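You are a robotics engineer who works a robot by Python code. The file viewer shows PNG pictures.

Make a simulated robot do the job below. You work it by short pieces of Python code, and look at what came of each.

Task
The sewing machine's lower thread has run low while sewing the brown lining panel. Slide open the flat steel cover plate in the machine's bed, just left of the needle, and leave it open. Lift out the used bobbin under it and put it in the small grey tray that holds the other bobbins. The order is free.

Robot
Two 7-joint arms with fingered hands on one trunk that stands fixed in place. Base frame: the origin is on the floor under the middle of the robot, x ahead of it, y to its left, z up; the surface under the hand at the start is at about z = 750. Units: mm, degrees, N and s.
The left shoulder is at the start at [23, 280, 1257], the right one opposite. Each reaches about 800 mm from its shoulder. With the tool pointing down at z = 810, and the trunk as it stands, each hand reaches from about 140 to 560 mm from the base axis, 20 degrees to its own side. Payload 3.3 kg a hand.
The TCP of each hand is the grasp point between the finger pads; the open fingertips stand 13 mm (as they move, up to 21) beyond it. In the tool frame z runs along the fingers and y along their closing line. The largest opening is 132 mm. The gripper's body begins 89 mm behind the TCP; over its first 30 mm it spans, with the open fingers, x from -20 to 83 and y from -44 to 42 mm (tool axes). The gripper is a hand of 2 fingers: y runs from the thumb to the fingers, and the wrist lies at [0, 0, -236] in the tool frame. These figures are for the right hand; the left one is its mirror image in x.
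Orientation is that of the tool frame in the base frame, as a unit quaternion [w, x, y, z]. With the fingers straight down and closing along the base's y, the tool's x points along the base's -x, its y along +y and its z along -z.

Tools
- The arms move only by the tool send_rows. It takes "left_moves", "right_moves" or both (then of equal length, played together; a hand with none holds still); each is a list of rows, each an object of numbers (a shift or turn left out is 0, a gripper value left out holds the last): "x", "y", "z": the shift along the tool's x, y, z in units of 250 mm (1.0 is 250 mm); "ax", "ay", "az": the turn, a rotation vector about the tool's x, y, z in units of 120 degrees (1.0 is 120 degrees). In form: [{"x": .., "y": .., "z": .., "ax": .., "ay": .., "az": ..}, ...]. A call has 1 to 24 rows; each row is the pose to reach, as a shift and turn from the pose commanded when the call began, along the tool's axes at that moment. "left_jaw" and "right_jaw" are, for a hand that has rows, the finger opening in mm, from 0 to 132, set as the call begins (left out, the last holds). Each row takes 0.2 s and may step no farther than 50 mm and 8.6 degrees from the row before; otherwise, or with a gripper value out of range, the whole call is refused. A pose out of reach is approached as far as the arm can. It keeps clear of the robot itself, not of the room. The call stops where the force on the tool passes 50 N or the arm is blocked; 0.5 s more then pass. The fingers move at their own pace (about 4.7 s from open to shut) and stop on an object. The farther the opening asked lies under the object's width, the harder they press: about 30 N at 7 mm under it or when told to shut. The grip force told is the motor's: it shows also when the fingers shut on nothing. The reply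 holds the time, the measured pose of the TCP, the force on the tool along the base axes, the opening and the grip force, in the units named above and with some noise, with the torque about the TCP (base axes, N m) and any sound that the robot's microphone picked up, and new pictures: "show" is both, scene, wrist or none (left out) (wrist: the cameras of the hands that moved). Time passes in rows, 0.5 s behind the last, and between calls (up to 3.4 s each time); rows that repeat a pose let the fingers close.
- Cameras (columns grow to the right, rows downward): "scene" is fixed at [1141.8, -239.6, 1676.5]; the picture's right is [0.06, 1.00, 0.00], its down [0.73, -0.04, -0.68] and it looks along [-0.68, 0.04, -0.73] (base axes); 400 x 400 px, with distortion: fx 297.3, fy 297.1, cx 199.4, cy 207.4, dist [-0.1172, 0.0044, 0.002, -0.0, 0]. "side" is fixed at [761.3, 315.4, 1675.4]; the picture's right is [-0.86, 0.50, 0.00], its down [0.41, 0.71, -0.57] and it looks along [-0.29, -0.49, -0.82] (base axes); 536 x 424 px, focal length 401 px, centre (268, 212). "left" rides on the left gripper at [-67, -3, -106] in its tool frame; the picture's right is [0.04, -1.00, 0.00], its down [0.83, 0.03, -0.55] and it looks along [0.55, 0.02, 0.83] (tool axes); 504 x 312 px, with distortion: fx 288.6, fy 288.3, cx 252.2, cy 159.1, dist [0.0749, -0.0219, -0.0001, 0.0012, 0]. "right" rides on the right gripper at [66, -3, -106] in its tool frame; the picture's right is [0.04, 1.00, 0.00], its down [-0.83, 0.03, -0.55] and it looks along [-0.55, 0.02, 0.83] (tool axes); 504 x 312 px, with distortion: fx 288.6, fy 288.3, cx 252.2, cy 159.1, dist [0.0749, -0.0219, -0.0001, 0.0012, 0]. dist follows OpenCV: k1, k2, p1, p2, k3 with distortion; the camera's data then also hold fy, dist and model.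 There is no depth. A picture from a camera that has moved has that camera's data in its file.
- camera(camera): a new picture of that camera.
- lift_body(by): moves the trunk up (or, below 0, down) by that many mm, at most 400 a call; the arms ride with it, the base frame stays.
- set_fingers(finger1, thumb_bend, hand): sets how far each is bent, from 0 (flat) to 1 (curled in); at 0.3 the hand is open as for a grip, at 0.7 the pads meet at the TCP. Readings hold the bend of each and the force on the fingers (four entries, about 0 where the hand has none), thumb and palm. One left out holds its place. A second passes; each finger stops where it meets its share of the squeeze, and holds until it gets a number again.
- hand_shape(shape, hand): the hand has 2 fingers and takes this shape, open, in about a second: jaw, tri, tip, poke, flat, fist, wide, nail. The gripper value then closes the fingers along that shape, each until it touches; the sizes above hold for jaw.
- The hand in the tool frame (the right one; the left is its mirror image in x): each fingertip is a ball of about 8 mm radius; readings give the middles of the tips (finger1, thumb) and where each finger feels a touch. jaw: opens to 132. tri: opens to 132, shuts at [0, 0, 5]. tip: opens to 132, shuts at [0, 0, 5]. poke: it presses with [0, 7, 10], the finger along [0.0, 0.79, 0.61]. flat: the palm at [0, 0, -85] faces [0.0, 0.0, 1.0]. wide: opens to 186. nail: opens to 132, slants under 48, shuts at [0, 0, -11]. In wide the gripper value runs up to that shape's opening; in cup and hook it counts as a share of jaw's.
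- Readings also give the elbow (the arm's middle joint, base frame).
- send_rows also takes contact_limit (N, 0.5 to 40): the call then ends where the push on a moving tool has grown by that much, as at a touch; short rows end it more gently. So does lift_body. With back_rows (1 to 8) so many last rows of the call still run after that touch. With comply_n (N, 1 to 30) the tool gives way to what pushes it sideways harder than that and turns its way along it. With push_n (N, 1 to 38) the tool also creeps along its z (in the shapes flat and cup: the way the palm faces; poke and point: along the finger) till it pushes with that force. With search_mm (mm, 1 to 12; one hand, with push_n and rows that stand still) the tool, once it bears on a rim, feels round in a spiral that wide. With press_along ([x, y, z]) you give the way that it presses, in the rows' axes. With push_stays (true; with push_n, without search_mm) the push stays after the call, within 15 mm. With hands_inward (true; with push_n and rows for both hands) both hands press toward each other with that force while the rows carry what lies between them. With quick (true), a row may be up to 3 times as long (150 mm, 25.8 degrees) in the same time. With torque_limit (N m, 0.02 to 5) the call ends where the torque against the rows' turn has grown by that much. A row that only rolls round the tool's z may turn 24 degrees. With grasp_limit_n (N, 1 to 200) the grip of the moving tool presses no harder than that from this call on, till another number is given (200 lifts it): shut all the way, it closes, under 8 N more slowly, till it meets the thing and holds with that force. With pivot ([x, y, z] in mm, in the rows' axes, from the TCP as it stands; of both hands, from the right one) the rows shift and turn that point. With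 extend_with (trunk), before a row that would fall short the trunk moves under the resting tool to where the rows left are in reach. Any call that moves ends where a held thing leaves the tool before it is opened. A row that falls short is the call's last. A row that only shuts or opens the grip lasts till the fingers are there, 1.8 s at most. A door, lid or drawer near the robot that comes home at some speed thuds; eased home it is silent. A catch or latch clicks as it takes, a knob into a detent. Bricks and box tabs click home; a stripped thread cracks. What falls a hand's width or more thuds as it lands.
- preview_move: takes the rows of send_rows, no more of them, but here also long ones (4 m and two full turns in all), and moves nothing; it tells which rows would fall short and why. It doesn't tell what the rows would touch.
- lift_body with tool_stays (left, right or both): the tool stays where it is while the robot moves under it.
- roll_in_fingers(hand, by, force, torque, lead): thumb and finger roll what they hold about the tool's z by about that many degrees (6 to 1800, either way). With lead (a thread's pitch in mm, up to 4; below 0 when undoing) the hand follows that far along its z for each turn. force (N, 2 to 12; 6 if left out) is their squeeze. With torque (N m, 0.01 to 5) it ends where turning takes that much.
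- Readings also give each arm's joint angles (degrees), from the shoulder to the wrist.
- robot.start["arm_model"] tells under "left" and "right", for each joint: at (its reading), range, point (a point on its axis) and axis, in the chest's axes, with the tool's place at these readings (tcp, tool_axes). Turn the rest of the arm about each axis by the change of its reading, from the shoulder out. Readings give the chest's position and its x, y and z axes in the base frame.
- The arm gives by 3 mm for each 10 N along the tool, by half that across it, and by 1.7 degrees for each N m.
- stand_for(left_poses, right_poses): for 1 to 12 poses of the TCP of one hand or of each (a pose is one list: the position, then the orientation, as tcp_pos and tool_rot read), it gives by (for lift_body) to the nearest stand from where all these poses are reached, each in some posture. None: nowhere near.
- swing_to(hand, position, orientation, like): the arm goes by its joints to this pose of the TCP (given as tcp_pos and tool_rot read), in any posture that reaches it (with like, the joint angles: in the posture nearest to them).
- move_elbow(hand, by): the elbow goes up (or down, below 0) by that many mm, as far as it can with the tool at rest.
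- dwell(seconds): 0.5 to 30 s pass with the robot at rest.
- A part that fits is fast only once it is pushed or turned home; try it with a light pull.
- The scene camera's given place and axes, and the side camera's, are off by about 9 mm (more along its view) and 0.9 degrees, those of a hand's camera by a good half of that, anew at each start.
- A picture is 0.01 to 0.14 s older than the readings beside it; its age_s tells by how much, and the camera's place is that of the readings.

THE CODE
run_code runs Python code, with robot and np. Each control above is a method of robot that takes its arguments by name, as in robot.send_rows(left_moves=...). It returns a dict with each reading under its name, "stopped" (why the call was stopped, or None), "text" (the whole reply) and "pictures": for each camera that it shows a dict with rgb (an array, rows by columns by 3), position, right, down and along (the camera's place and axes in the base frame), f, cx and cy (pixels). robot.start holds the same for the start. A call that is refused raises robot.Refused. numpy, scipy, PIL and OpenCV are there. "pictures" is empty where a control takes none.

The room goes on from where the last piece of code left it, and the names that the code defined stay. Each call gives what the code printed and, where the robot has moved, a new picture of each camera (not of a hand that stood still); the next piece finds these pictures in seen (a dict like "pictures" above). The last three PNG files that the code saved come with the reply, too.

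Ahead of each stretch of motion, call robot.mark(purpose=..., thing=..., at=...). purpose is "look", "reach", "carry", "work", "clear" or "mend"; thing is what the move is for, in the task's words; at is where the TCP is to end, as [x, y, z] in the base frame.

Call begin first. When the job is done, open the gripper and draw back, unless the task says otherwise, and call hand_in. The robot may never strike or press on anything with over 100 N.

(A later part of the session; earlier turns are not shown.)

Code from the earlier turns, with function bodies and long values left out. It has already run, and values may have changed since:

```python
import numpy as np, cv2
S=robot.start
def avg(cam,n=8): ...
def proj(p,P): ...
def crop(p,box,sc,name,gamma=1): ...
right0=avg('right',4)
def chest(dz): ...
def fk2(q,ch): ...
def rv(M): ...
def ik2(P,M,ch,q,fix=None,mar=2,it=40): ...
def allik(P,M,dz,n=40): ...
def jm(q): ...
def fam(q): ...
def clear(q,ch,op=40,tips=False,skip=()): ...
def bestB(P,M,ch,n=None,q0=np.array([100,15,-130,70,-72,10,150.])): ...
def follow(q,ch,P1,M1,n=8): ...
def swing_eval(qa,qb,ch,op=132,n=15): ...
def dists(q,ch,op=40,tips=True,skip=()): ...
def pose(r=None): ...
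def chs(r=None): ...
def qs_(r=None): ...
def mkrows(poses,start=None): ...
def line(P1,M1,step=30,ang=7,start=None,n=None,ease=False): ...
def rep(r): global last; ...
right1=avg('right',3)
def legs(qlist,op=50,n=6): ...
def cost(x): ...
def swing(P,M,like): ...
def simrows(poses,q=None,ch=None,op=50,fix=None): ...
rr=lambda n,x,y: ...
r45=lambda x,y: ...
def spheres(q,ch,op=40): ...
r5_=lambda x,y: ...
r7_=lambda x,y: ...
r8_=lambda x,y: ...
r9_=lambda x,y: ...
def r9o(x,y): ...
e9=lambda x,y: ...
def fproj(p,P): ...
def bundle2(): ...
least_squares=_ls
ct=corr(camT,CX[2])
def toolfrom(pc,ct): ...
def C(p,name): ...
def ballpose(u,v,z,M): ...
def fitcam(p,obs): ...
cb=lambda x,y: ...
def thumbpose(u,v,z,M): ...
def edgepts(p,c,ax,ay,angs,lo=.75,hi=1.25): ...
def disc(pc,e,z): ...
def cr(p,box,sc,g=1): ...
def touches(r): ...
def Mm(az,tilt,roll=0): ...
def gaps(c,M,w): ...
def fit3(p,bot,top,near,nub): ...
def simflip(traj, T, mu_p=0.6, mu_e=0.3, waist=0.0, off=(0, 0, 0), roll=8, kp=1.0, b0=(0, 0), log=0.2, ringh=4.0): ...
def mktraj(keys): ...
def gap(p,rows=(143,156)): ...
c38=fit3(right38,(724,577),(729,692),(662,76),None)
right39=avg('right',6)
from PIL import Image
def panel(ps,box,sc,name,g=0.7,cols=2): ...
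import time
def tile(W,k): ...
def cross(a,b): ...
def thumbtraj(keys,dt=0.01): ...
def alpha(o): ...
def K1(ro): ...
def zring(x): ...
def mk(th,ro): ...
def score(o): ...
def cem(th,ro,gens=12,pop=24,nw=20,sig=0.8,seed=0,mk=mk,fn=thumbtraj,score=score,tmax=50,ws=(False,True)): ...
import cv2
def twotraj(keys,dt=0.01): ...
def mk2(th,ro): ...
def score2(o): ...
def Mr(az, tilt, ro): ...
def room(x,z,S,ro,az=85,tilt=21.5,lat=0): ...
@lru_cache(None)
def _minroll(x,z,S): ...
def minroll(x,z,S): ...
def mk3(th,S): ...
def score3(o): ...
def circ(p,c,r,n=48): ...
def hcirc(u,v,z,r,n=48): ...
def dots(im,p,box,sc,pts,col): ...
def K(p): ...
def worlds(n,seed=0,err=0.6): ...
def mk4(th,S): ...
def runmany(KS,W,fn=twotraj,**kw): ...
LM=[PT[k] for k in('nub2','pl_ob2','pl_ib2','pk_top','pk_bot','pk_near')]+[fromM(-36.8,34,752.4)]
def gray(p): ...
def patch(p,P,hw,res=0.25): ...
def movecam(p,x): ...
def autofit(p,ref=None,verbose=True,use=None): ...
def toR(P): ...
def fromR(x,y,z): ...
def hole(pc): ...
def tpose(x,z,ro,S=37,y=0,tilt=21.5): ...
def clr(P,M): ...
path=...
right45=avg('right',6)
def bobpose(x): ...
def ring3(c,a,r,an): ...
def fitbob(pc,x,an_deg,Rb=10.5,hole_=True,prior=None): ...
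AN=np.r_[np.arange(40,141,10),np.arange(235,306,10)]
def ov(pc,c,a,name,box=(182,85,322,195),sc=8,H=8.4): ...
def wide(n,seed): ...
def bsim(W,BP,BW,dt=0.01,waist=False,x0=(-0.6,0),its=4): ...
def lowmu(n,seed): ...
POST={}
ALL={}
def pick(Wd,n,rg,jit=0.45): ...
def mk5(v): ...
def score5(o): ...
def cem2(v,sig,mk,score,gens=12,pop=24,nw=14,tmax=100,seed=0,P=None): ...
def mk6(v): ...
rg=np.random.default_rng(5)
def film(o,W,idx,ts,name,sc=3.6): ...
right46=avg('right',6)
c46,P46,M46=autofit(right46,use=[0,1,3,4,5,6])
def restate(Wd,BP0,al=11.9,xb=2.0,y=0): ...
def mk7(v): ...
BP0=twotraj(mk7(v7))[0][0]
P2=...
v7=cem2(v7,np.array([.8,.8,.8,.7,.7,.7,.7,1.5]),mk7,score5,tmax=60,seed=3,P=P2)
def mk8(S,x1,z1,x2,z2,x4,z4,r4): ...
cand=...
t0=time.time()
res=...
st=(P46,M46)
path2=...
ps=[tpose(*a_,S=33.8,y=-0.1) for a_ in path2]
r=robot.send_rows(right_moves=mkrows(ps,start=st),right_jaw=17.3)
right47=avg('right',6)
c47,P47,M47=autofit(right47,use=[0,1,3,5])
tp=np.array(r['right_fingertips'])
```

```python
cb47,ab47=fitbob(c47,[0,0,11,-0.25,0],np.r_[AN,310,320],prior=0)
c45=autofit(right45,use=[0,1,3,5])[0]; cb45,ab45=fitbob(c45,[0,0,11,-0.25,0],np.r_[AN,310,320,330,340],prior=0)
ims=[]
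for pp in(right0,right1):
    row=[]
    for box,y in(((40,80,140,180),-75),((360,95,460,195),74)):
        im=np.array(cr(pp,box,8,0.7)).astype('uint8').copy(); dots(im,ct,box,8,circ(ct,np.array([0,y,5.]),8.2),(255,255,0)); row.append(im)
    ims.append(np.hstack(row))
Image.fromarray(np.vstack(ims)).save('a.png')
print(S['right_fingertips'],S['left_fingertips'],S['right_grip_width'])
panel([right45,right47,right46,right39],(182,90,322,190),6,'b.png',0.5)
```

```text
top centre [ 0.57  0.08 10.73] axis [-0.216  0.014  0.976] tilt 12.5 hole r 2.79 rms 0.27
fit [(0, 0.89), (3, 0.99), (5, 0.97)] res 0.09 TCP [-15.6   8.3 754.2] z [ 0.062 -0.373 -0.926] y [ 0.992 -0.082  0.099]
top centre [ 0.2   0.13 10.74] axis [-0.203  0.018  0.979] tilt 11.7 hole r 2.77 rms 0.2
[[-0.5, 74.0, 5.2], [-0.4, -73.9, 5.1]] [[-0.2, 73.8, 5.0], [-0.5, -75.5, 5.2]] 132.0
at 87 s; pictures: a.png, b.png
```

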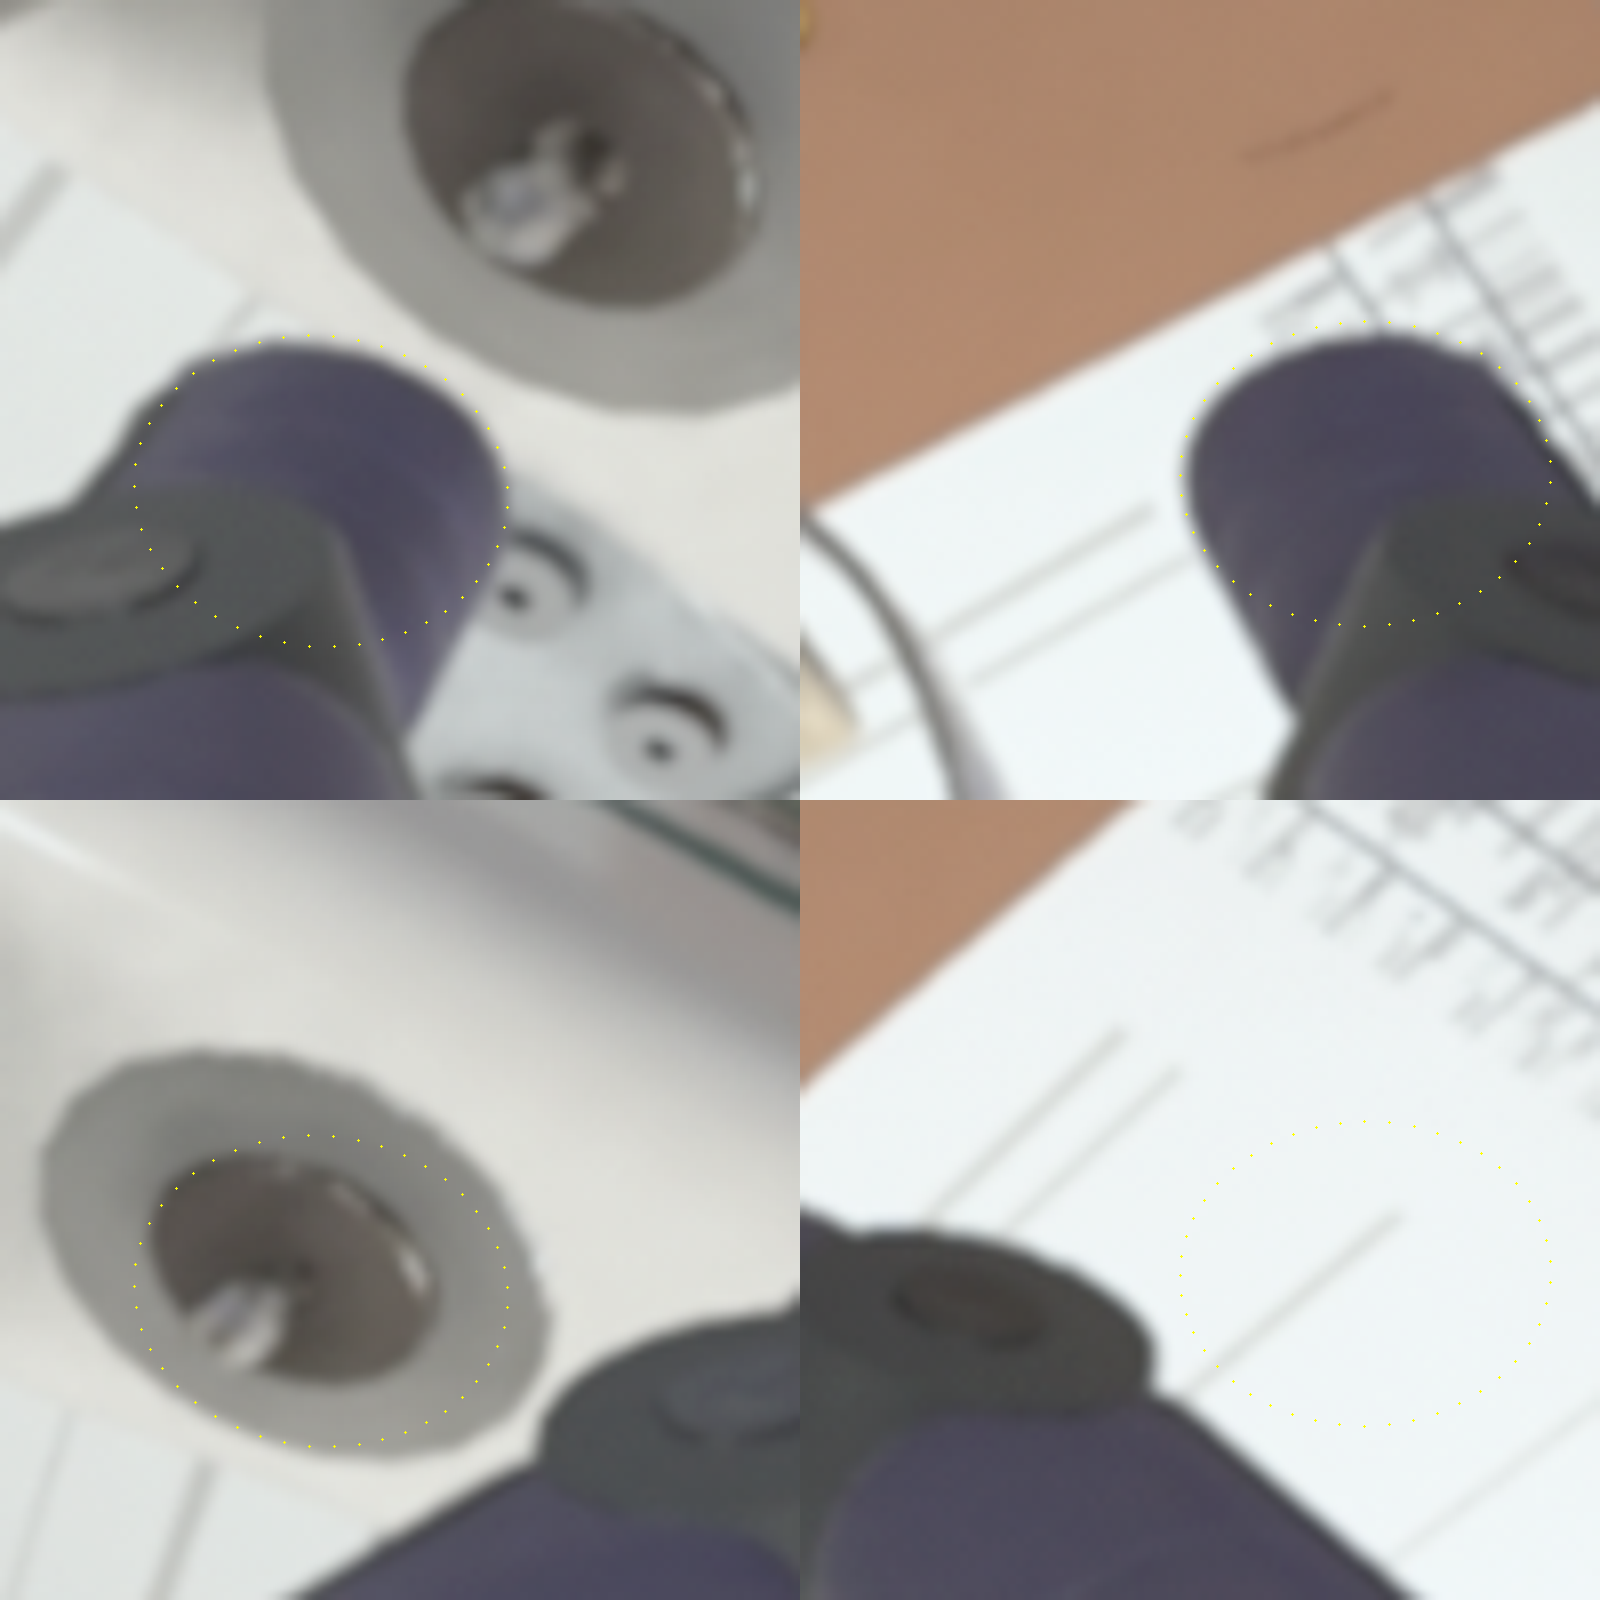

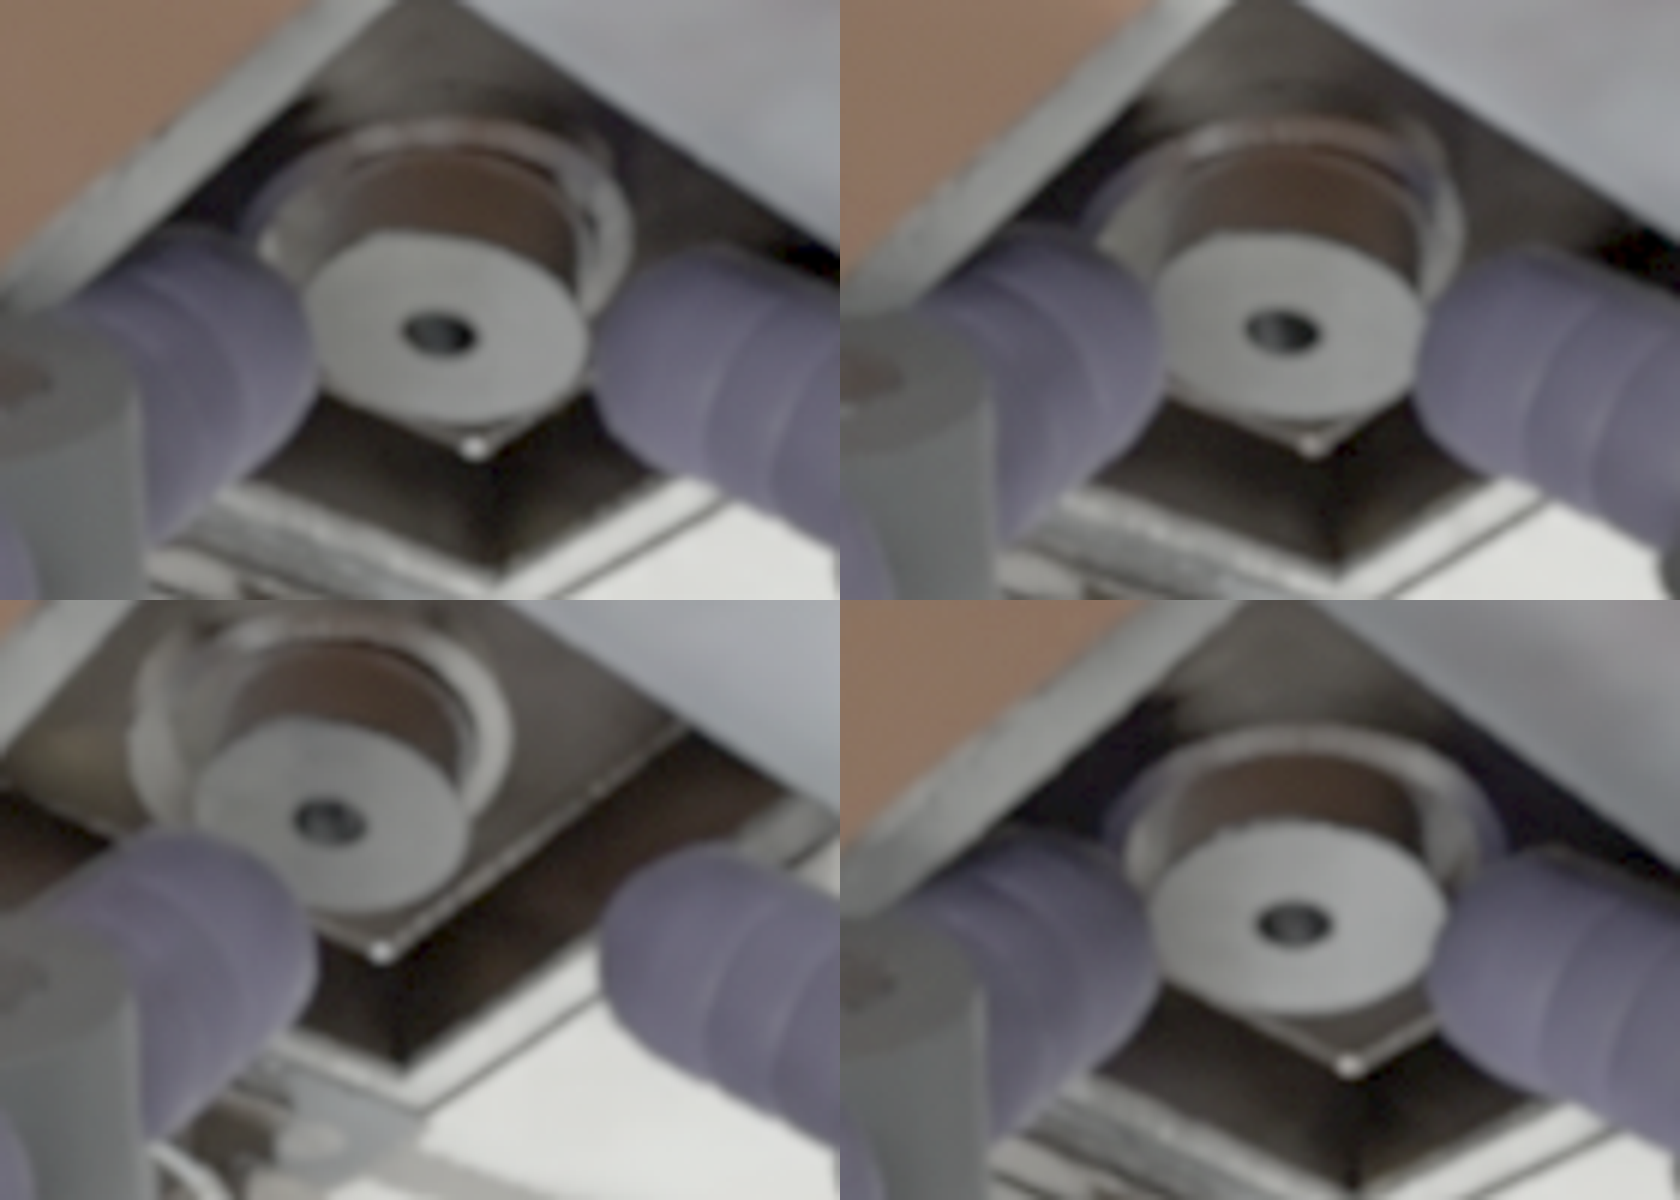

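```python
def match(p,ref=None,use=(0,1,2,3,4,5,6)):
    ref=ref or c38; pc=autofit(p,verbose=False,use=[j for j in use if j!=2])[0]; ob=[]
    for j in use:
        P=LM[j]; uv=proj(pc,P[None])[0]
        if not(12<uv[0]<492 and 12<uv[1]<300): continue
        hw=5 if j==0 else 3; sr=1.5
        m=cv2.matchTemplate(patch(pc,P,hw+sr),patch(ref,P,hw),cv2.TM_CCOEFF_NORMED); iy,ix=np.unravel_index(m.argmax(),m.shape)
        if m.max()<(0.88 if j==0 else 0.95) or min(ix,iy)==0 or max(ix,iy)==len(m)-1: continue
        sub=lambda a,b,c:0.5*(a-c)/(a-2*b+c)
        d=np.array([ix+sub(*m[iy,ix-1:ix+2]),iy+sub(*m[iy-1:iy+2,ix]),sr/0.25])*0.25-sr
        ob.append((j,proj(pc,(P+d)[None])[0]))
    return pc,ob
DATA=[]
for i in [8,9,10,11,12,13,14,15,16,17,18,19,20,21,22,23,24,26,28,29,30,31,32,34,36,37,38,39,40,41,44,45,46,47]:
    pp=globals()['right%d'%i]
    try: pc_,ob=match(pp)
    except Exception as e: print(i,'x'); continue
    c0=C(pp,'r'); print(i,[j for j,_ in ob],np.round(c0['position'],1),np.round(pc_['position']-c0['position'],1))
    if len(ob)>=2: DATA.append((i,c0,ob))
n=len(DATA)
def fr(x):
    L_=np.array(LM)+x[:21].reshape(7,3); out=[x[21:24]/np.radians(0.4),x[:21]/20]
    for k,(i,c0,ob) in enumerate(DATA):
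        y=x[24+6*k:30+6*k]; Pt,Mt=toolfrom(c0,ct); w_=y[3:]+Mt@x[21:24]
        pc_=movecam(c0,np.r_[y[:3]+np.cross(w_,c0['position']-Pt),w_])
        out+=[(proj(pc_,L_[[j for j,_ in ob]])-np.array([u for _,u in ob])).ravel()/0.25,y[:3]/0.7,y[3:]/np.radians(0.25)]
    return np.concatenate(out)
s_=least_squares(fr,np.zeros(24+6*n),x_scale=np.r_[np.ones(21),[.01]*3,np.tile([1,1,1,.01,.01,.01],n)],loss='soft_l1',max_nfev=12)
cov=np.linalg.inv(s_.jac.T@s_.jac); print(s_.x[:21].reshape(7,3).round(2),np.degrees(s_.x[21:24]).round(2)); print(np.sqrt(np.diag(cov))[:21].reshape(7,3).round(2))
```

```text
8 x
9 [0, 1, 3, 4] [ 447.  -218.   849.6] [-0.3 -0.1 -0.2]
10 [0, 3, 4] [ 448.2 -230.8  826.4] [-0.2  0.4 -0.6]
11 [0, 3, 4] [ 441.9 -231.4  821.2] [ 0.2 -0.4  0.3]
12 [0, 3, 4] [ 441.6 -231.2  820.6] [-2.5  1.5 -1.1]
13 [2, 3] [ 440.9 -231.3  829. ] [ 0.1  0.2 -0.3]
14 [2, 3] [ 436.5 -231.2  828.5] [ 0.3  0.2 -0.4]
15 x
16 [] [ 377.6 -170.1  836.1] [ 0.3 -0.2 -1.1]
17 [0, 1, 2, 3, 4, 5, 6] [ 441.8 -229.5  840.8] [ 0.2 -1.6 -0.9]
18 [0, 3, 4, 5] [ 438.8 -234.2  824.4] [ 1.6 -0.7 -0.2]
19 [0, 3, 4, 5] [ 437.9 -237.4  822.7] [ 1.6  0.3 -0.2]
20 [0, 3, 4, 5] [ 440.4 -237.2  823.2] [ 0.4 -0.  -0.6]
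21 [0, 3, 5, 6] [ 439.8 -235.5  831.5] [-0.1 -0.3  0.2]
22 [0, 3, 4, 5] [ 439.7 -235.7  823. ] [ 0.2 -1.1 -0.4]
23 [0, 3, 4, 5] [ 440.  -235.4  823.2] [ 0.4 -1.1 -0.4]
24 [0, 3, 4, 5] [ 439.  -236.9  823.2] [ 0.3 -0.3  1.3]
26 [0, 3, 5, 6] [ 438.3 -237.6  827.9] [0.5 0.  1.4]
28 [0, 1, 3, 4, 6] [ 439.9 -220.2  856.8] [ 0.6 -0.5 -0.6]
29 [0, 2, 3, 4, 5, 6] [ 441.3 -234.8  840.9] [0.7 0.1 0.1]
30 [0, 3, 4, 5] [ 442.5 -237.1  822.6] [ 0.  -0.7  0.7]
31 [0, 3, 4, 5] [ 443.  -237.2  822.4] [ 0.2 -0.6  0.1]
32 [0, 3, 4, 5] [ 443.1 -237.3  828.7] [-0.  -0.3  0.1]
34 [0, 3, 4, 5] [ 442.6 -237.2  829. ] [-0.4 -0.4 -0. ]
36 [0, 3, 5] [ 438.8 -235.4  825.9] [ 1.3 -0.8 -1.1]
37 [0, 1, 2, 3, 4, 5, 6] [ 440.8 -229.5  843.5] [ 0.3 -0.4 -0.1]
38 [0, 1, 2, 3, 4, 5, 6] [ 441.7 -229.8  844.9] [ 0.1 -1.5 -0.6]
39 [0, 3, 4, 5] [ 440.3 -238.   823.9] [ 1.1 -0.5 -0.1]
40 [0, 3, 4, 5] [ 443.3 -237.8  823.3] [-0.4 -0.4 -0.1]
41 [0, 1, 2, 3, 6] [ 450.3 -228.9  844.1] [0.9 0.  0.1]
44 [1, 3, 4, 5, 6] [ 437.1 -234.7  836.7] [ 1.1 -0.4  0.5]
45 [0, 3, 4, 5] [ 434.6 -234.8  825.3] [-0.2 -1.1 -0.3]
46 [1, 3, 4, 5, 6] [ 439.3 -234.8  837.1] [ 0.4 -0.6 -0.2]
47 [0, 3, 4] [ 431.9 -235.7  825.2] [0.4 0.2 0.4]
[[-0.01 -0.05 -0.34]
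 [-0.07  0.14  0.1 ]
 [-0.19 -0.2  -0.13]
 [-0.31 -0.05  0.06]
 [-0.26 -0.24 -0.19]
 [-0.39  0.14  0.13]
 [-0.24  0.2   0.08]] [-0.1   0.15 -0.02]
[[0.76 0.81 1.2 ]
 [1.24 1.18 1.47]
 [0.67 1.91 1.5 ]
 [0.28 1.95 1.17]
 [0.31 2.05 1.41]
 [0.29 1.03 1.26]
 [0.77 2.11 1.79]]
at 87 s; pictures: none, as the robot has not moved
```

```python
RD=[]
for i in range(3):
    r=robot.dwell(seconds=0.5); rep(r); touches(r); RD.append(r)
print(r['text'])
right48=avg('right',6); c48,P48,M48=autofit(right48,use=[0,1,3,5]); cb48,ab48=fitbob(c48,[0,0,11,-0.25,0],np.r_[AN,310,320],prior=0)
crop(right48,(82,60,422,260),4,'a.png',0.6)
```

```text
t 87.8 stopped None tcp [ 435.9 -334.9  754.6] M [-17.   10.  754.6] az 82.0 tilt 22.9 yz 7.7
  F [2.3, -2.2, 3.8] T [0.01, 0.11, 0.04] w 17.7 gf 0.0 ff [0.3, 0.0, 0.1, 0.0, 5.7, 0.0] tips [[0.6, 16.7, 5.5], [0.1, -17.5, 5.8]]
  q [ 105.2   20.2 -128.5   92.7  -74.5   -3.1  167. ] chest [16.9, -0.5, 1107.3] [0.9981, 0.0, -0.0621] clear (4, 'body', 'h2') fkerr [-3.5  0.2  3.4]
  touch [None, [4.8, -24.7, 0.3]] balls [array([ -7. ,  -4.1, 751.6]), array([-29.2,  21.4, 746.9])]
  touch M [None, array([-29.2,  31.4, 749.3])]
t 88.3 stopped None tcp [ 435.9 -334.9  754.6] M [-17.   10.  754.6] az 82.0 tilt 22.9 yz 7.7
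  F [2.7, -2.8, 3.6] T [0.01, 0.07, 0.07] w 17.7 gf 0.0 ff [0.2, 0.0, 0.0, 0.1, 5.8, 0.0] tips [[0.6, 16.7, 5.5], [0.1, -17.5, 5.8]]
  q [ 105.2   20.2 -128.5   92.7  -74.5   -3.1  167. ] chest [16.9, -0.5, 1107.3] [0.9981, 0.0, -0.0621] clear (4, 'body', 'h2') fkerr [-3.5  0.2  3.4]
  touch [None, [5.3, -25.0, 0.5]] balls [array([ -7. ,  -4.1, 751.6]), array([-29.2,  21.4, 746.9])]
  touch M [None, array([-29.1,  31.8, 748.8])]
t 88.8 stopped None tcp [ 435.9 -334.9  754.6] M [-17.   10.  754.6] az 82.0 tilt 22.9 yz 7.7
  F [2.4, -2.2, 2.9] T [0.01, 0.08, 0.06] w 17.7 gf 0.0 ff [0.2, 0.0, 0.1, 0.0, 5.8, 0.0] tips [[0.6, 16.7, 5.5], [0.1, -17.5, 5.8]]
  q [ 105.2   20.2 -128.5   92.7  -74.5   -3.1  167. ] chest [16.9, -0.5, 1107.3] [0.9981, 0.0, -0.0621] clear (4, 'body', 'h2') fkerr [-3.5  0.2  3.4]
  touch [None, [5.4, -25.3, 1.4]] balls [array([ -7. ,  -4.1, 751.6]), array([-29.2,  21.4, 746.9])]
  touch M [None, array([-29.4,  31.8, 747.9])]
t: 88.8
left_tcp_pos: [556.4, 279.8, 844.3]
left_tool_rot: [-0.021, 0.001, 1.0, 0.001]
left_wrist_force: [0.1, -0.3, -0.1]
left_mean force: [0.0, 0.33, -0.19]
left_torque: [0.01, 0.05, -0.01]
left_grip_width: 131.9
left_gripper_force: 0.1
left_shape: jaw
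left_bend: [0.3, 0.3]
left_finger forces: [0.0, 0.1, 0.0, 0.0, 0.1, 0.1]
left_fingertips: [[-0.2, 73.8, 5.0], [-0.5, -75.5, 5.2]]
left_joint angles: [66.3, -0.1, 0.4, 51.2, -1.0, -116.2, 90.8]
left_elbow: [302.9, 277.8, 1002.1]
right_tcp_pos: [435.9, -334.9, 754.6]
right_tool_rot: [0.175, 0.731, 0.653, -0.093]
right_wrist_force: [2.4, -2.2, 2.9]
right_mean force: [2.48, -2.78, 3.72]
right_torque: [0.01, 0.08, 0.06]
right_grip_width: 17.7
right_gripper_force: 0.0
right_shape: jaw
right_bend: [0.65, 0.65]
right_finger forces: [0.2, 0.0, 0.1, 0.0, 5.8, 0.0]
right_fingertips: [[0.6, 16.7, 5.5], [0.1, -17.5, 5.8]]
right_touch: [-, [5.4, -25.3, 1.4]]
right_joint angles: [105.2, 20.2, -128.5, 92.7, -74.5, -3.1, 167.0]
right_elbow: [313.2, -359.8, 1145.7]
trunk travel left (down, up): [-388.0, 373.0]
chest position: [16.9, -0.5, 1107.3]
chest axes: [[0.9981, 0.0, -0.0621], [0.0, 1.0, 0.0003], [0.0621, -0.0003, 0.9981]]
fit [(0, 0.92), (3, 0.99), (5, 0.94)] res 0.06 TCP [-15.5   8.8 754.7] z [ 0.094 -0.373 -0.923] y [ 0.987 -0.086  0.135]
top centre [ 0.59  0.1  10.7 ] axis [-0.23   0.016  0.973] tilt 13.3 hole r 2.83 rms 0.28
at 89 s; pictures: scene, side, a.png
```

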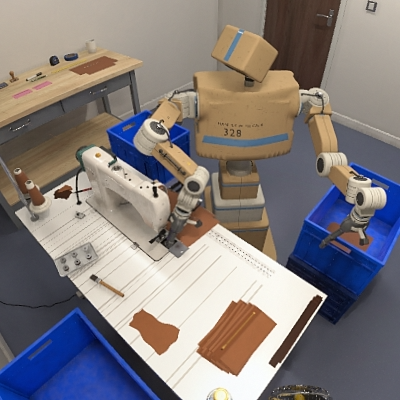

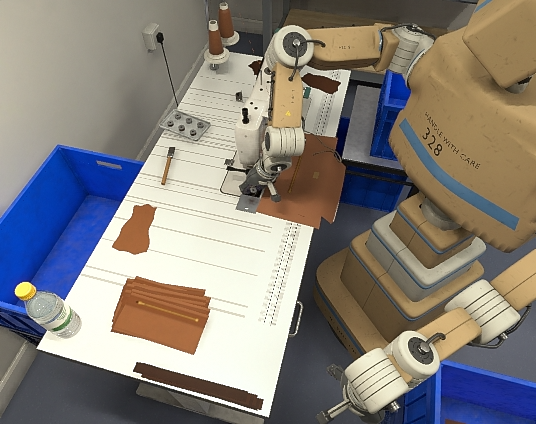

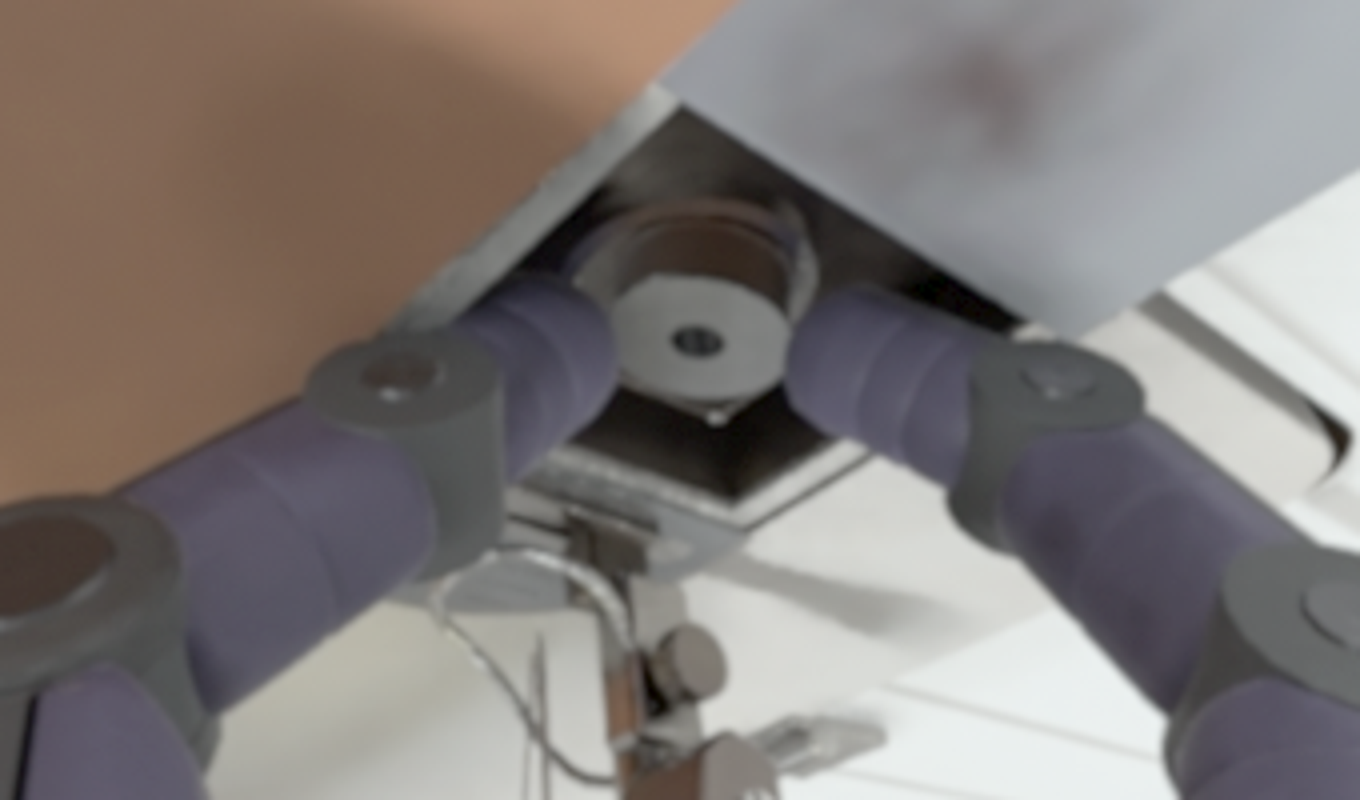

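```python
def gen(n,seed):
    W=worlds(n,seed,err=0.35); r=np.random.default_rng(seed+999)
    W['mup']=np.exp(r.uniform(np.log(0.2),np.log(1.3),n)); W['mue']=np.where(r.random(n)<0.3,W['mup'],np.exp(r.uniform(np.log(0.15),np.log(1.0),n))); W['imp']=np.exp(r.uniform(0,np.log(300),n)); W['hr']=r.uniform(3.3,4.6,n); W['muw']=r.uniform(.3,1,n)
    W['dl']=r.uniform(0,7,n); W['off']+=W['dl'][:,None]*[0,0.77,0.63]; W['kx']=1/r.uniform(0.2,0.9,n); W['kz']=1/r.uniform(0.3,0.9,n); W['k0']=np.exp(r.uniform(np.log(0.25),np.log(3),n)); return W
Kd1=[(0,-11.8,20.3,37,7.7)]+[(0.2*(i+1),max(x+0.4,-17.3),max(z,9.1),37,ro) for i,(x,z,ro) in enumerate(path)]+[(2.2,-17.3,9.1,37,5.8)]
Kd2=[(2.4,-17,13,37,5.4),(2.6,-15,19.5,37,6),(2.8,-10.1,20.9,37,7.5),(3,-10.1,20.9,37,7.5)]+[(3+0.2*(i+1),max(x,-16.1),max(z,9.1),34,ro) for i,(x,z,ro) in enumerate(path2)]+[(5.4,-16.1,9.1,34,7.7)]
ALL2={};POST2={}
for w_ in(False,True):
    W=gen(1800 if not w_ else 900,13+w_); t0=time.time(); o=runmany([Kd1+Kd2],W,waist=w_,x0=(-0.7,-0.5))[:,0]; al=alpha(o)
    m1=(al[295]>8)&(al[295]<16)&(al[215]<18); m=m1&(al[-1]>9)&(al[-1]<19); print(w_,time.time()-t0,m1.sum(),m.sum(),np.histogram(al[215],[0,3,7,18,30,45,91])[0])
    W['st']=o[-1]; POST2[w_]={k:v[m] for k,v in W.items()}; ALL2[w_]=(W,o[::10].copy())
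    for i in np.where(m1)[0][:45]: print(np.round([W[k][i] for k in('dl','mup','mue','imp','ke','k0','hr')],2),al[[80,100,120,215,295,360,380,400,420,539],i].round(),o[295,i,[0,1,4]].round(2),o[-1,i,[0,1,4,6,8,10]].round(2))
```

```text
False 32.14065408706665 37 0 [1061    1   65   25  301  347]
[  6.05   0.95   0.17 107.27   1.21   0.67   3.52] [ 5. 31. 62. 10. 10. 31. 42. 59. 83. 90.] [ 1.34 -0.2   0.01] [ -4.33   0.56   0.29   0.   -16.04  11.6 ]
[  0.34   0.3    0.3  248.11   5.61   1.74   3.99] [17. 20. 54. 14. 14. 28. 31. 50. 52. 52.] [ 1.66 -0.97  0.13] [  0.13   1.19  -0.03   0.01 -15.59  11.48]
[2.34 0.41 0.41 4.56 2.16 1.36 4.12] [12. 21. 38. 16. 16. 33. 37. 48. 63. 54.] [ 2.34 -0.82  0.11] [ -0.39   1.31   0.03   0.01 -16.28  11.92]
[ 1.64  0.4   0.23 36.99  1.52  0.28  4.05] [19. 56. 19. 14. 13. 19. 22. 30. 53. 52.] [ 1.36  0.3  -0.03] [  0.14  -0.84  -0.13   0.01 -15.66  11.59]
[0.71 0.3  0.23 1.06 1.7  1.21 4.3 ] [25. 33. 18. 13. 12. 29. 50. 47. 49. 47.] [1.04 0.03 0.03] [ -0.45  -0.17  -0.02   0.01 -16.51  11.62]
[  0.78   0.22   0.2  174.36   2.     1.39   4.38] [15. 23. 18. 13. 13. 24. 24. 36. 48. 48.] [ 1.53  0.04 -0.  ] [ -0.27   1.19   0.03   0.01 -15.49  11.92]
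[ 5.15  0.83  0.19 17.15  2.26  0.45  4.55] [ 5. 41. 50. 17. 13.  5. 21. 54. 72. 76.] [ 0.64  0.11 -0.03] [ -3.54   0.94   0.2    0.   -15.9   12.27]
[1.26 0.22 0.33 9.89 3.79 1.99 4.1 ] [14. 22. 47. 13. 13. 26. 28. 54. 53. 53.] [ 1.61 -0.51  0.04] [ -0.27   2.15   0.1    0.01 -16.49  11.47]
[2.64 0.27 0.27 3.52 4.03 0.44 4.31] [11. 22. 44. 17. 14. 24. 24. 46. 50. 51.] [ 1.35  0.33 -0.04] [ -0.09   1.83   0.02   0.01 -15.68  12.08]
[ 2.43  0.27  0.27 24.62  1.08  0.26  4.31] [14. 39. 26. 18. 14. 25. 23. 31. 51. 52.] [ 1.34  0.4  -0.1 ] [ -0.09   1.71  -0.01   0.   -15.5   11.86]
[2.3  0.26 0.19 9.15 7.76 0.85 4.23] [14. 22. 46. 13. 13. 25. 42. 35. 36. 38.] [ 1.54 -0.28  0.03] [  0.06   0.61   0.03   0.96 -16.    11.91]
[ 1.3   0.28  0.28 35.24  2.2   0.5   3.37] [12. 13. 31. 16. 16. 22. 31. 46. 51. 51.] [ 3.41 -1.84  0.12] [  1.43   1.97  -0.02   0.01 -14.93  11.01]
[ 0.73  0.33  0.26  1.01 12.25  0.43  3.58] [13. 33. 35. 13. 12. 14. 44. 48. 51. 52.] [ 1.97  0.12 -0.01] [  0.57   0.22  -0.02   0.01 -16.27  11.  ]
[3.26 0.58 0.23 7.26 1.83 0.52 3.97] [13. 48. 68. 13. 12. 28. 32. 41. 71. 77.] [ 1.04 -0.   -0.03] [ -3.89   0.61   0.12   0.   -16.25  11.59]
[ 0.61  0.21  0.29 25.35  2.28  0.34  3.98] [11. 15. 48. 16. 16. 18. 28. 39. 51. 51.] [ 2.29 -0.03  0.  ] [  0.08   0.18  -0.     0.01 -15.72  11.59]
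[ 1.97  0.21  0.28 15.86  3.63  0.81  4.06] [13. 20. 42. 14. 14. 23. 27. 42. 51. 51.] [ 1.95 -0.43  0.07] [ -0.1    1.73   0.     0.01 -15.93  11.66]
[2.66 0.35 0.27 3.39 1.99 1.34 3.84] [26. 28. 58. 13. 13. 28. 31. 50. 50. 51.] [ 1.87  0.09 -0.03] [ -0.06   1.96   0.02   0.01 -15.92  11.49]
[0.65 0.28 0.28 9.82 1.98 0.32 3.67] [16. 34. 35. 14. 12. 16. 27. 46. 53. 53.] [ 1.4  -0.5   0.05] [ -0.1    0.11  -0.01   0.01 -16.35  11.14]
[ 3.1   0.42  0.18 28.66  1.05  0.89  4.43] [15. 58. 21. 15. 12. 27. 27. 34. 70. 74.] [ 0.88  0.03 -0.01] [ -3.64   0.4    0.13   0.   -16.2   11.81]
[ 1.19  0.66  0.29 17.06 14.66  0.32  4.58] [13. 49. 57. 16. 15. 31. 34. 42. 57. 50.] [ 1.3  -0.67  0.14] [ -0.11  -0.23  -0.     0.01 -16.39  11.37]
[1.07 0.32 0.22 5.43 2.12 1.49 3.75] [20. 51. 25. 10. 10. 27. 30. 59. 55. 55.] [ 0.94 -0.11  0.04] [ -0.28   2.21   0.04   0.01 -16.95  11.12]
[2.63 0.55 0.27 7.45 1.27 0.93 3.74] [14. 36. 63. 15. 15. 34. 37. 54. 73. 81.] [ 2.16 -0.57  0.05] [ -3.91  -0.02   0.23   0.01 -16.11  11.37]
[  2.37   0.22   0.3  155.91   1.1    2.79   3.95] [14. 19. 45. 15. 15. 22. 30. 45. 50. 51.] [ 2.03  0.81 -0.09] [ -0.29   1.47  -0.     0.01 -16.12  11.52]
[ 2.95  0.53  0.19 15.42  4.7   0.26  4.2 ] [ 6. 30. 64. 14. 12. 27. 30. 43. 72. 75.] [ 1.42 -0.35  0.03] [ -3.05   1.8    0.08   0.01 -15.77  11.83]
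[0.94 0.61 0.23 1.32 8.96 2.09 4.24] [17. 53. 67. 14. 12. 25. 27. 65. 65. 53.] [ 0.99  0.04 -0.02] [  0.63   2.9    0.05   0.01 -16.96  11.18]
[  3.72   0.53   0.26 250.19   1.07   2.42   4.28] [12. 26. 56. 15. 15. 31. 33. 41. 68. 55.] [ 1.87  0.74 -0.1 ] [  0.52   0.08  -0.07   0.01 -14.93  11.93]
[  0.66   0.22   0.22 227.16   1.14   1.08   4.44] [16. 46. 18. 13. 13. 25. 23. 48. 51. 51.] [ 1.23 -0.08  0.02] [ -0.21   1.48  -0.     0.01 -15.82  11.6 ]
[1.06 0.27 0.37 3.18 2.19 1.74 4.48] [18. 26. 45. 14. 14. 25. 30. 42. 49. 49.] [ 1.4  -0.74  0.08] [ -0.58   1.13   0.     0.01 -17.11  11.48]
[ 4.22  0.55  0.22 25.3   2.05  1.86  4.13] [ 7. 36. 57. 15. 12. 28. 35. 42. 74. 76.] [ 1.11 -0.27  0.05] [ -3.62   0.53   0.21   0.01 -16.05  11.96]
[3.2  0.78 0.21 3.27 7.11 1.33 4.36] [ 8. 45. 41. 14. 12. 27. 37. 52. 72. 76.] [ 1.05  0.4  -0.08] [ -3.92   0.54   0.13   0.   -16.63  12.02]
[ 1.13  0.21  0.21 10.58  5.66  0.32  3.73] [11. 38. 19. 14. 13. 12. 22. 45. 52. 53.] [ 1.69 -0.35  0.04] [  0.37   1.17   0.02   0.01 -15.95  10.96]
[4.9  0.73 0.18 1.26 2.59 2.21 3.74] [ 2. 13. 50. 16. 10. 23. 36. 73. 81. 90.] [ 1.05  0.66 -0.09] [ -3.9    1.36   0.24   0.   -15.98  12.08]
[2.42 0.36 0.36 7.44 2.17 0.33 3.56] [12. 21. 42. 15. 15. 24. 35. 44. 51. 51.] [ 2.82 -1.13  0.12] [  0.11   2.72  -0.     0.01 -15.75  11.32]
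[ 0.66  0.24  0.24 33.04  1.19  1.07  3.62] [18. 29. 27. 12. 12. 26. 27. 47. 51. 52.] [ 1.85  0.13 -0.02] [  0.1    1.65  -0.02   0.01 -16.1   11.1 ]
[ 2.51  0.26  0.26 50.26  4.25  0.89  4.41] [ 8. 13. 45. 18. 15. 23. 23. 32. 49. 50.] [ 1.61 -0.54  0.06] [  0.35   2.11  -0.01   0.02 -15.03  12.2 ]
[ 3.09  0.36  0.36 18.32  1.22  0.46  3.37] [25. 26. 40. 15. 15. 32. 37. 44. 61. 53.] [ 3.09 -0.21  0.03] [  0.35   3.3    0.04   0.   -15.47  11.36]
[1.74 0.25 0.25 9.05 2.06 1.41 3.64] [24. 29. 51. 14. 12. 24. 27. 53. 53. 53.] [ 1.5  -0.03 -0.03] [ -0.04   1.51   0.05   0.01 -16.03  11.42]
True 27.993953466415405 12 0 [505   0  21  24 264  86]
[ 1.4   0.21  0.22 81.69  1.56  1.82  3.72] [26. 40. 17. 13. 13. 23. 38. 36. 36. 36.] [ 2.    0.31 -0.02] [  0.6    0.53   0.02   1.53 -16.39  11.6 ]
[0.4  0.33 0.85 2.93 9.39 0.52 3.51] [13. 24. 34. 13. 12. 19. 31. 43. 46. 49.] [ 1.81 -0.52  0.03] [ -0.7    0.24  -0.     0.22 -16.53  10.93]
[0.95 0.54 0.19 1.17 8.4  1.5  4.48] [18. 63. 45. 17. 12. 23. 37. 51. 50. 49.] [ 1.15 -0.12  0.05] [ -0.22   0.94   0.     0.01 -16.85  11.51]
[  3.24   0.56   0.26 130.32   1.26   0.33   3.67] [ 5. 19. 46. 12. 12. 31. 34. 45. 60. 54.] [ 1.36  0.6  -0.11] [ -0.65   1.16   0.01   0.   -16.6   11.45]
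[ 1.51  0.21  0.24 23.47  3.64  0.52  4.12] [21. 17. 25. 14. 14. 24. 25. 43. 49. 50.] [ 2.06  0.39 -0.03] [  0.22   1.05   0.     0.   -15.24  11.89]
[ 2.27  0.66  0.66  2.43 10.84  0.55  4.06] [11. 19. 29. 14. 14. 25. 29. 37. 44. 49.] [ 1.99  0.31 -0.04] [  0.1    2.01   0.01   0.15 -15.55  11.66]
[2.08 0.4  0.27 7.76 1.1  0.47 4.17] [12. 24. 34. 12. 12. 28. 27. 38. 54. 53.] [ 1.53 -0.06  0.02] [  0.     0.36  -0.13   0.01 -16.09  11.75]
[ 2.88  0.27  0.27 10.36  1.99  1.24  3.92] [23. 20. 30. 14. 14. 27. 30. 42. 50. 50.] [ 2.01  1.   -0.11] [  0.09   1.87  -0.01   0.01 -15.68  11.57]
[  2.99   0.24   0.24 209.04   1.34   1.28   4.04] [23. 20. 27. 17. 12. 21. 19. 30. 50. 50.] [ 0.79  0.17 -0.02] [ -0.22   0.83  -0.06   0.01 -15.64  11.93]
[ 1.47  0.23  0.16  3.43 10.81  2.12  3.35] [54. 24. 16. 14. 10. 17. 39. 70. 83. 90.] [ 0.91 -0.01 -0.01] [ -3.    -0.32   0.08   0.   -16.01  10.77]
[  1.71   0.26   0.26 148.55   2.68   0.34   4.07] [24. 20. 29. 14. 14. 25. 29. 46. 51. 52.] [ 1.68 -0.12  0.01] [ -0.25   1.05   0.     0.   -15.46  11.95]
[  2.94   0.56   0.22 253.53   4.14   0.91   4.47] [10. 24. 39. 13. 13. 29. 33. 42. 48. 47.] [ 0.97 -0.41  0.09] [ -0.55   0.68  -0.1    0.01 -16.17  12.02]
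at 89 s; pictures: none, as the robot has not moved
```

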